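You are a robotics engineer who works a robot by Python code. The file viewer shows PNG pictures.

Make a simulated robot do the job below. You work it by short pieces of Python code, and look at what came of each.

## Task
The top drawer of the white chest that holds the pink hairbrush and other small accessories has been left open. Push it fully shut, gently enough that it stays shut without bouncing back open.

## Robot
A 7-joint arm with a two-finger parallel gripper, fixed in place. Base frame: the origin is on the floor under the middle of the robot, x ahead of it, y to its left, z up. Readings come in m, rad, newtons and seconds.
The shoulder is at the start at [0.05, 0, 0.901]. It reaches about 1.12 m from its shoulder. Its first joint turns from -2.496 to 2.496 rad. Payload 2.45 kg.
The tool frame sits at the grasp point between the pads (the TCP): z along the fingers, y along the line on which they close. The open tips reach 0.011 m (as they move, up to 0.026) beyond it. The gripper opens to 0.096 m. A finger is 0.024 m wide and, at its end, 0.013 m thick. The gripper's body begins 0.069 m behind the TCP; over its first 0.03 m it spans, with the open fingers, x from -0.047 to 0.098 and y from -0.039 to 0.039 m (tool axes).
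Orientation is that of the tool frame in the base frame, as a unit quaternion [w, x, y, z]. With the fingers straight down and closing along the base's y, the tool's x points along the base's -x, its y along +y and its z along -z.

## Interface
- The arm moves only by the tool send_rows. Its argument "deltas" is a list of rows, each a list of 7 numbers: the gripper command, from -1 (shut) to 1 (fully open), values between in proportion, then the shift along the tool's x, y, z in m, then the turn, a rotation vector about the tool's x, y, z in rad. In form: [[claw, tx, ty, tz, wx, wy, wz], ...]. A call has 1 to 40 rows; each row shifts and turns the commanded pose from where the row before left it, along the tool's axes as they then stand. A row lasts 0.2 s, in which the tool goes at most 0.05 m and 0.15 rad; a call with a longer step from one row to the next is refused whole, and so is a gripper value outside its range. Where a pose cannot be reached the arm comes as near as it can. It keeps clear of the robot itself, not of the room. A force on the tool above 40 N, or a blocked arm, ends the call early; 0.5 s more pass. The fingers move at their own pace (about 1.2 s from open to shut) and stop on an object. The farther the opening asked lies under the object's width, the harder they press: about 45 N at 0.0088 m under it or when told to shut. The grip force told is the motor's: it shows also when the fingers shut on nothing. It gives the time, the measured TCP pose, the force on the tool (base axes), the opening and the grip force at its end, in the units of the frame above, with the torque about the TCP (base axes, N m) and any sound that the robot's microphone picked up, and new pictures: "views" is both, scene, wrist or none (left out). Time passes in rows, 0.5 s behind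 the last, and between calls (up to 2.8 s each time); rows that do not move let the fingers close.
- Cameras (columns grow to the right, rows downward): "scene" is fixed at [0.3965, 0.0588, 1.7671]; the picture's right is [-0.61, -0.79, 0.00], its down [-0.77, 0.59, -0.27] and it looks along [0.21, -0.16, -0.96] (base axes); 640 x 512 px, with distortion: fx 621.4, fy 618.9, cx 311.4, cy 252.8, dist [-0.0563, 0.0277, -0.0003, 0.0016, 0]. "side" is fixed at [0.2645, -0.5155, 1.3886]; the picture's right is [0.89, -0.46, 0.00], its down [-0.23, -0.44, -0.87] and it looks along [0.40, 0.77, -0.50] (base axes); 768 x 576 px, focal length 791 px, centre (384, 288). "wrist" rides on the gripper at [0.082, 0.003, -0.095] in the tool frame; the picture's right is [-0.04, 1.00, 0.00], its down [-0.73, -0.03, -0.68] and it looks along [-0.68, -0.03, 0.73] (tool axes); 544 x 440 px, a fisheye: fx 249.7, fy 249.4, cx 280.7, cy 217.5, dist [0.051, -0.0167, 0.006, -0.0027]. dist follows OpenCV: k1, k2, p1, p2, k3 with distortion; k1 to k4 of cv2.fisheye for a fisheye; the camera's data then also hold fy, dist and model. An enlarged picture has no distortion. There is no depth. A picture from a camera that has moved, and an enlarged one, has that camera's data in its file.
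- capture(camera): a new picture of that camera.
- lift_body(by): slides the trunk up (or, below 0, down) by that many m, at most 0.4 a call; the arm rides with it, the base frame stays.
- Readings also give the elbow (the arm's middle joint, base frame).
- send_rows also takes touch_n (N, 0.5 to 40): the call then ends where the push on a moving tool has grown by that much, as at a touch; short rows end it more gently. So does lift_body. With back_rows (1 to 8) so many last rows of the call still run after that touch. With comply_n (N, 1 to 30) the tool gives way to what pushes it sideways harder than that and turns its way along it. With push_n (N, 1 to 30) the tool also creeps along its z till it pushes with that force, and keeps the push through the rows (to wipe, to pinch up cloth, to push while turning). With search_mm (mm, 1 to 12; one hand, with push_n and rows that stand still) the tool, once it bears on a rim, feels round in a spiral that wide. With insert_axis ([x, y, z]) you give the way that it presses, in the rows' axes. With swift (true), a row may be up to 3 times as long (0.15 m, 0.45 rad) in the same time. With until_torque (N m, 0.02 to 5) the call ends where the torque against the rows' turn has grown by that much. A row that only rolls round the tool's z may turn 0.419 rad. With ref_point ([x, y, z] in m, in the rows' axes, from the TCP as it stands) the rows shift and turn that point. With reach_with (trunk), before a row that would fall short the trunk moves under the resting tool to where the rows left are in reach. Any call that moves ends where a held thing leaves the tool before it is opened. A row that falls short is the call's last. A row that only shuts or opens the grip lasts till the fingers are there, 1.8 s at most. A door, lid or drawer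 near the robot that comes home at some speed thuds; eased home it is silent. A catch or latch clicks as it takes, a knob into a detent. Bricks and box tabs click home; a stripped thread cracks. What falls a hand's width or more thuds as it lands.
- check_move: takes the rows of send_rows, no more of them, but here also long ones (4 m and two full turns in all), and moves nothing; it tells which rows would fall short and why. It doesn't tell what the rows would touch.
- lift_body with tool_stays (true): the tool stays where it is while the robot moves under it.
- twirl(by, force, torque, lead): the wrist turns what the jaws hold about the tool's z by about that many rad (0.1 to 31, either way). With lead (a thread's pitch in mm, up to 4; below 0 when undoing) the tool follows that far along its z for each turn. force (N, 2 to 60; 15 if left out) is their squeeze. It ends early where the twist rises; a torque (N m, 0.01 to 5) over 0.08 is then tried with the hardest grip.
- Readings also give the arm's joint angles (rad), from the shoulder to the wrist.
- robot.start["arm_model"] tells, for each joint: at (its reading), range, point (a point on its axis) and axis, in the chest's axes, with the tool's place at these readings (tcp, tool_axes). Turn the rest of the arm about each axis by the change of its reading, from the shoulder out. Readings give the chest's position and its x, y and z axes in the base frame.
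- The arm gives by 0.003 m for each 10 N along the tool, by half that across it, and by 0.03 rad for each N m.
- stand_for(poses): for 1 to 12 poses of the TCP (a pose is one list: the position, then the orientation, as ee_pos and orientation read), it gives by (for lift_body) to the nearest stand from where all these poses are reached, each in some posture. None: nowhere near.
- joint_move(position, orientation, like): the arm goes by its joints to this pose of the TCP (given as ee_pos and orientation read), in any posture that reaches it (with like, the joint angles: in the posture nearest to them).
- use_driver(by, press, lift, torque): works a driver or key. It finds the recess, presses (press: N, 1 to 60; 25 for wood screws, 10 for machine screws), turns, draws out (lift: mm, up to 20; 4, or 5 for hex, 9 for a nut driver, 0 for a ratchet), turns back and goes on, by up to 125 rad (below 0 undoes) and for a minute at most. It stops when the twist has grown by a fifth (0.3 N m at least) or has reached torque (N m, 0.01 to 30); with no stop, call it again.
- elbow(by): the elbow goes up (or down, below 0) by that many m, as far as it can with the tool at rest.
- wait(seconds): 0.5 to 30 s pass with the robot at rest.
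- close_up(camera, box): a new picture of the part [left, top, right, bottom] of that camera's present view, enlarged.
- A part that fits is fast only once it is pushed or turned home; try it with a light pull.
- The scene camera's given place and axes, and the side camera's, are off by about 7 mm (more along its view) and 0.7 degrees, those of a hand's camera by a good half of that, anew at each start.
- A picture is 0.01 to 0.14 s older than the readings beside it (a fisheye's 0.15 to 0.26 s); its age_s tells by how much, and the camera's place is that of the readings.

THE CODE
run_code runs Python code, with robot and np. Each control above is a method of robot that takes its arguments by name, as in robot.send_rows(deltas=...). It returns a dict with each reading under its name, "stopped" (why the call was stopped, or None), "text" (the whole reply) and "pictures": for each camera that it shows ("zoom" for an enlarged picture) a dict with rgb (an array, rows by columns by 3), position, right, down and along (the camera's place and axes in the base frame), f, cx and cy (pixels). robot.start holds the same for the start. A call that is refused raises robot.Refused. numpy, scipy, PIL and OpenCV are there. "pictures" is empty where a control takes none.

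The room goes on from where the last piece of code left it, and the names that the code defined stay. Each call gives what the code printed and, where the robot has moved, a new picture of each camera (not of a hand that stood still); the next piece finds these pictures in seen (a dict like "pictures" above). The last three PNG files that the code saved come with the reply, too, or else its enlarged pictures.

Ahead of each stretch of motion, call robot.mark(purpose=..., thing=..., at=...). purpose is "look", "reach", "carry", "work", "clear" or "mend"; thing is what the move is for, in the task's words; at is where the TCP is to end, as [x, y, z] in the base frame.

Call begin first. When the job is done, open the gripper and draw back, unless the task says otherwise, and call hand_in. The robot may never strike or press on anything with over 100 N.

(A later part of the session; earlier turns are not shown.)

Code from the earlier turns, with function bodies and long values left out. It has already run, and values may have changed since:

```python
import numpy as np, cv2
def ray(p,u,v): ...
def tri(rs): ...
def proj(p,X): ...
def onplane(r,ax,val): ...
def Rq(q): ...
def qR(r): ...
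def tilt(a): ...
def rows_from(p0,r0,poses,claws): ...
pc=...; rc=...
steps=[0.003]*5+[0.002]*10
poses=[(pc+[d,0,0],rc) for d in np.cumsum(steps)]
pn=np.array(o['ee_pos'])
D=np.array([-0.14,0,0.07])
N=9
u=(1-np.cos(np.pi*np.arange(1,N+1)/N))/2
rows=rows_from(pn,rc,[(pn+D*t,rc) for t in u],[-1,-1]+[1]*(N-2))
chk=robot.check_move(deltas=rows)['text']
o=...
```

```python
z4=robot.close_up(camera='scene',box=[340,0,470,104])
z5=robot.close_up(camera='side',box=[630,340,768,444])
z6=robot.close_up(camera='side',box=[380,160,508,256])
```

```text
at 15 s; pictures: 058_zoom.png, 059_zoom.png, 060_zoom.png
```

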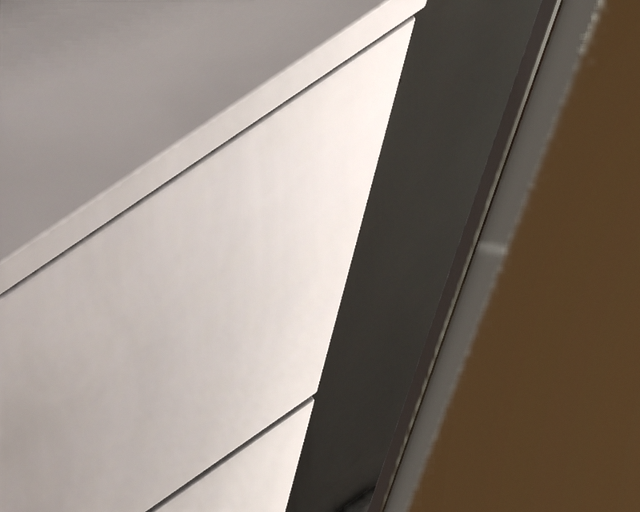

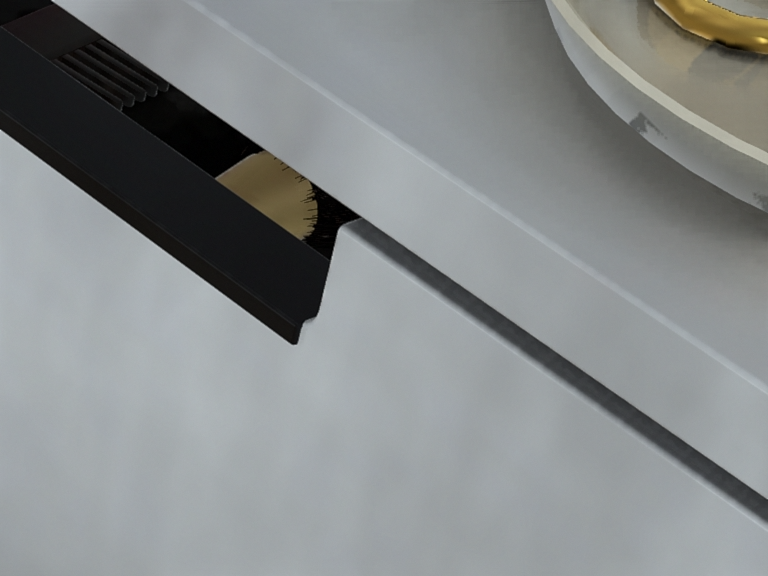

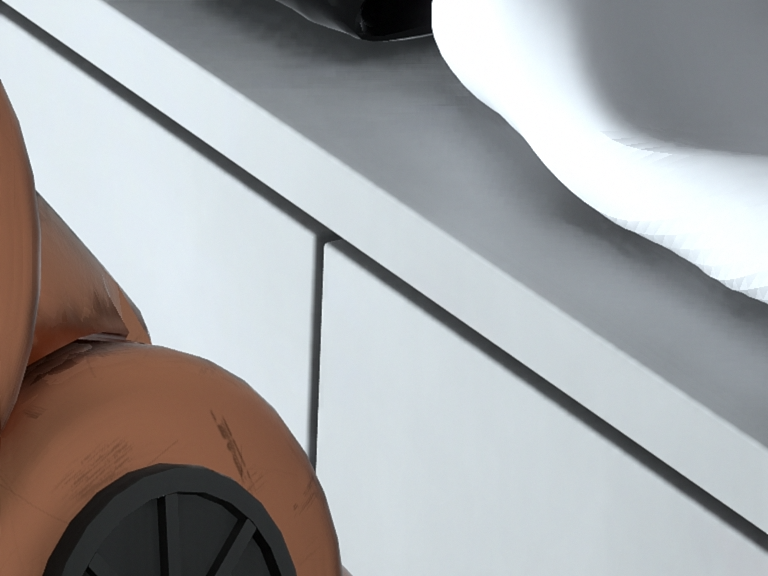

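Request:
hand_in()

```text
Handed in.
```

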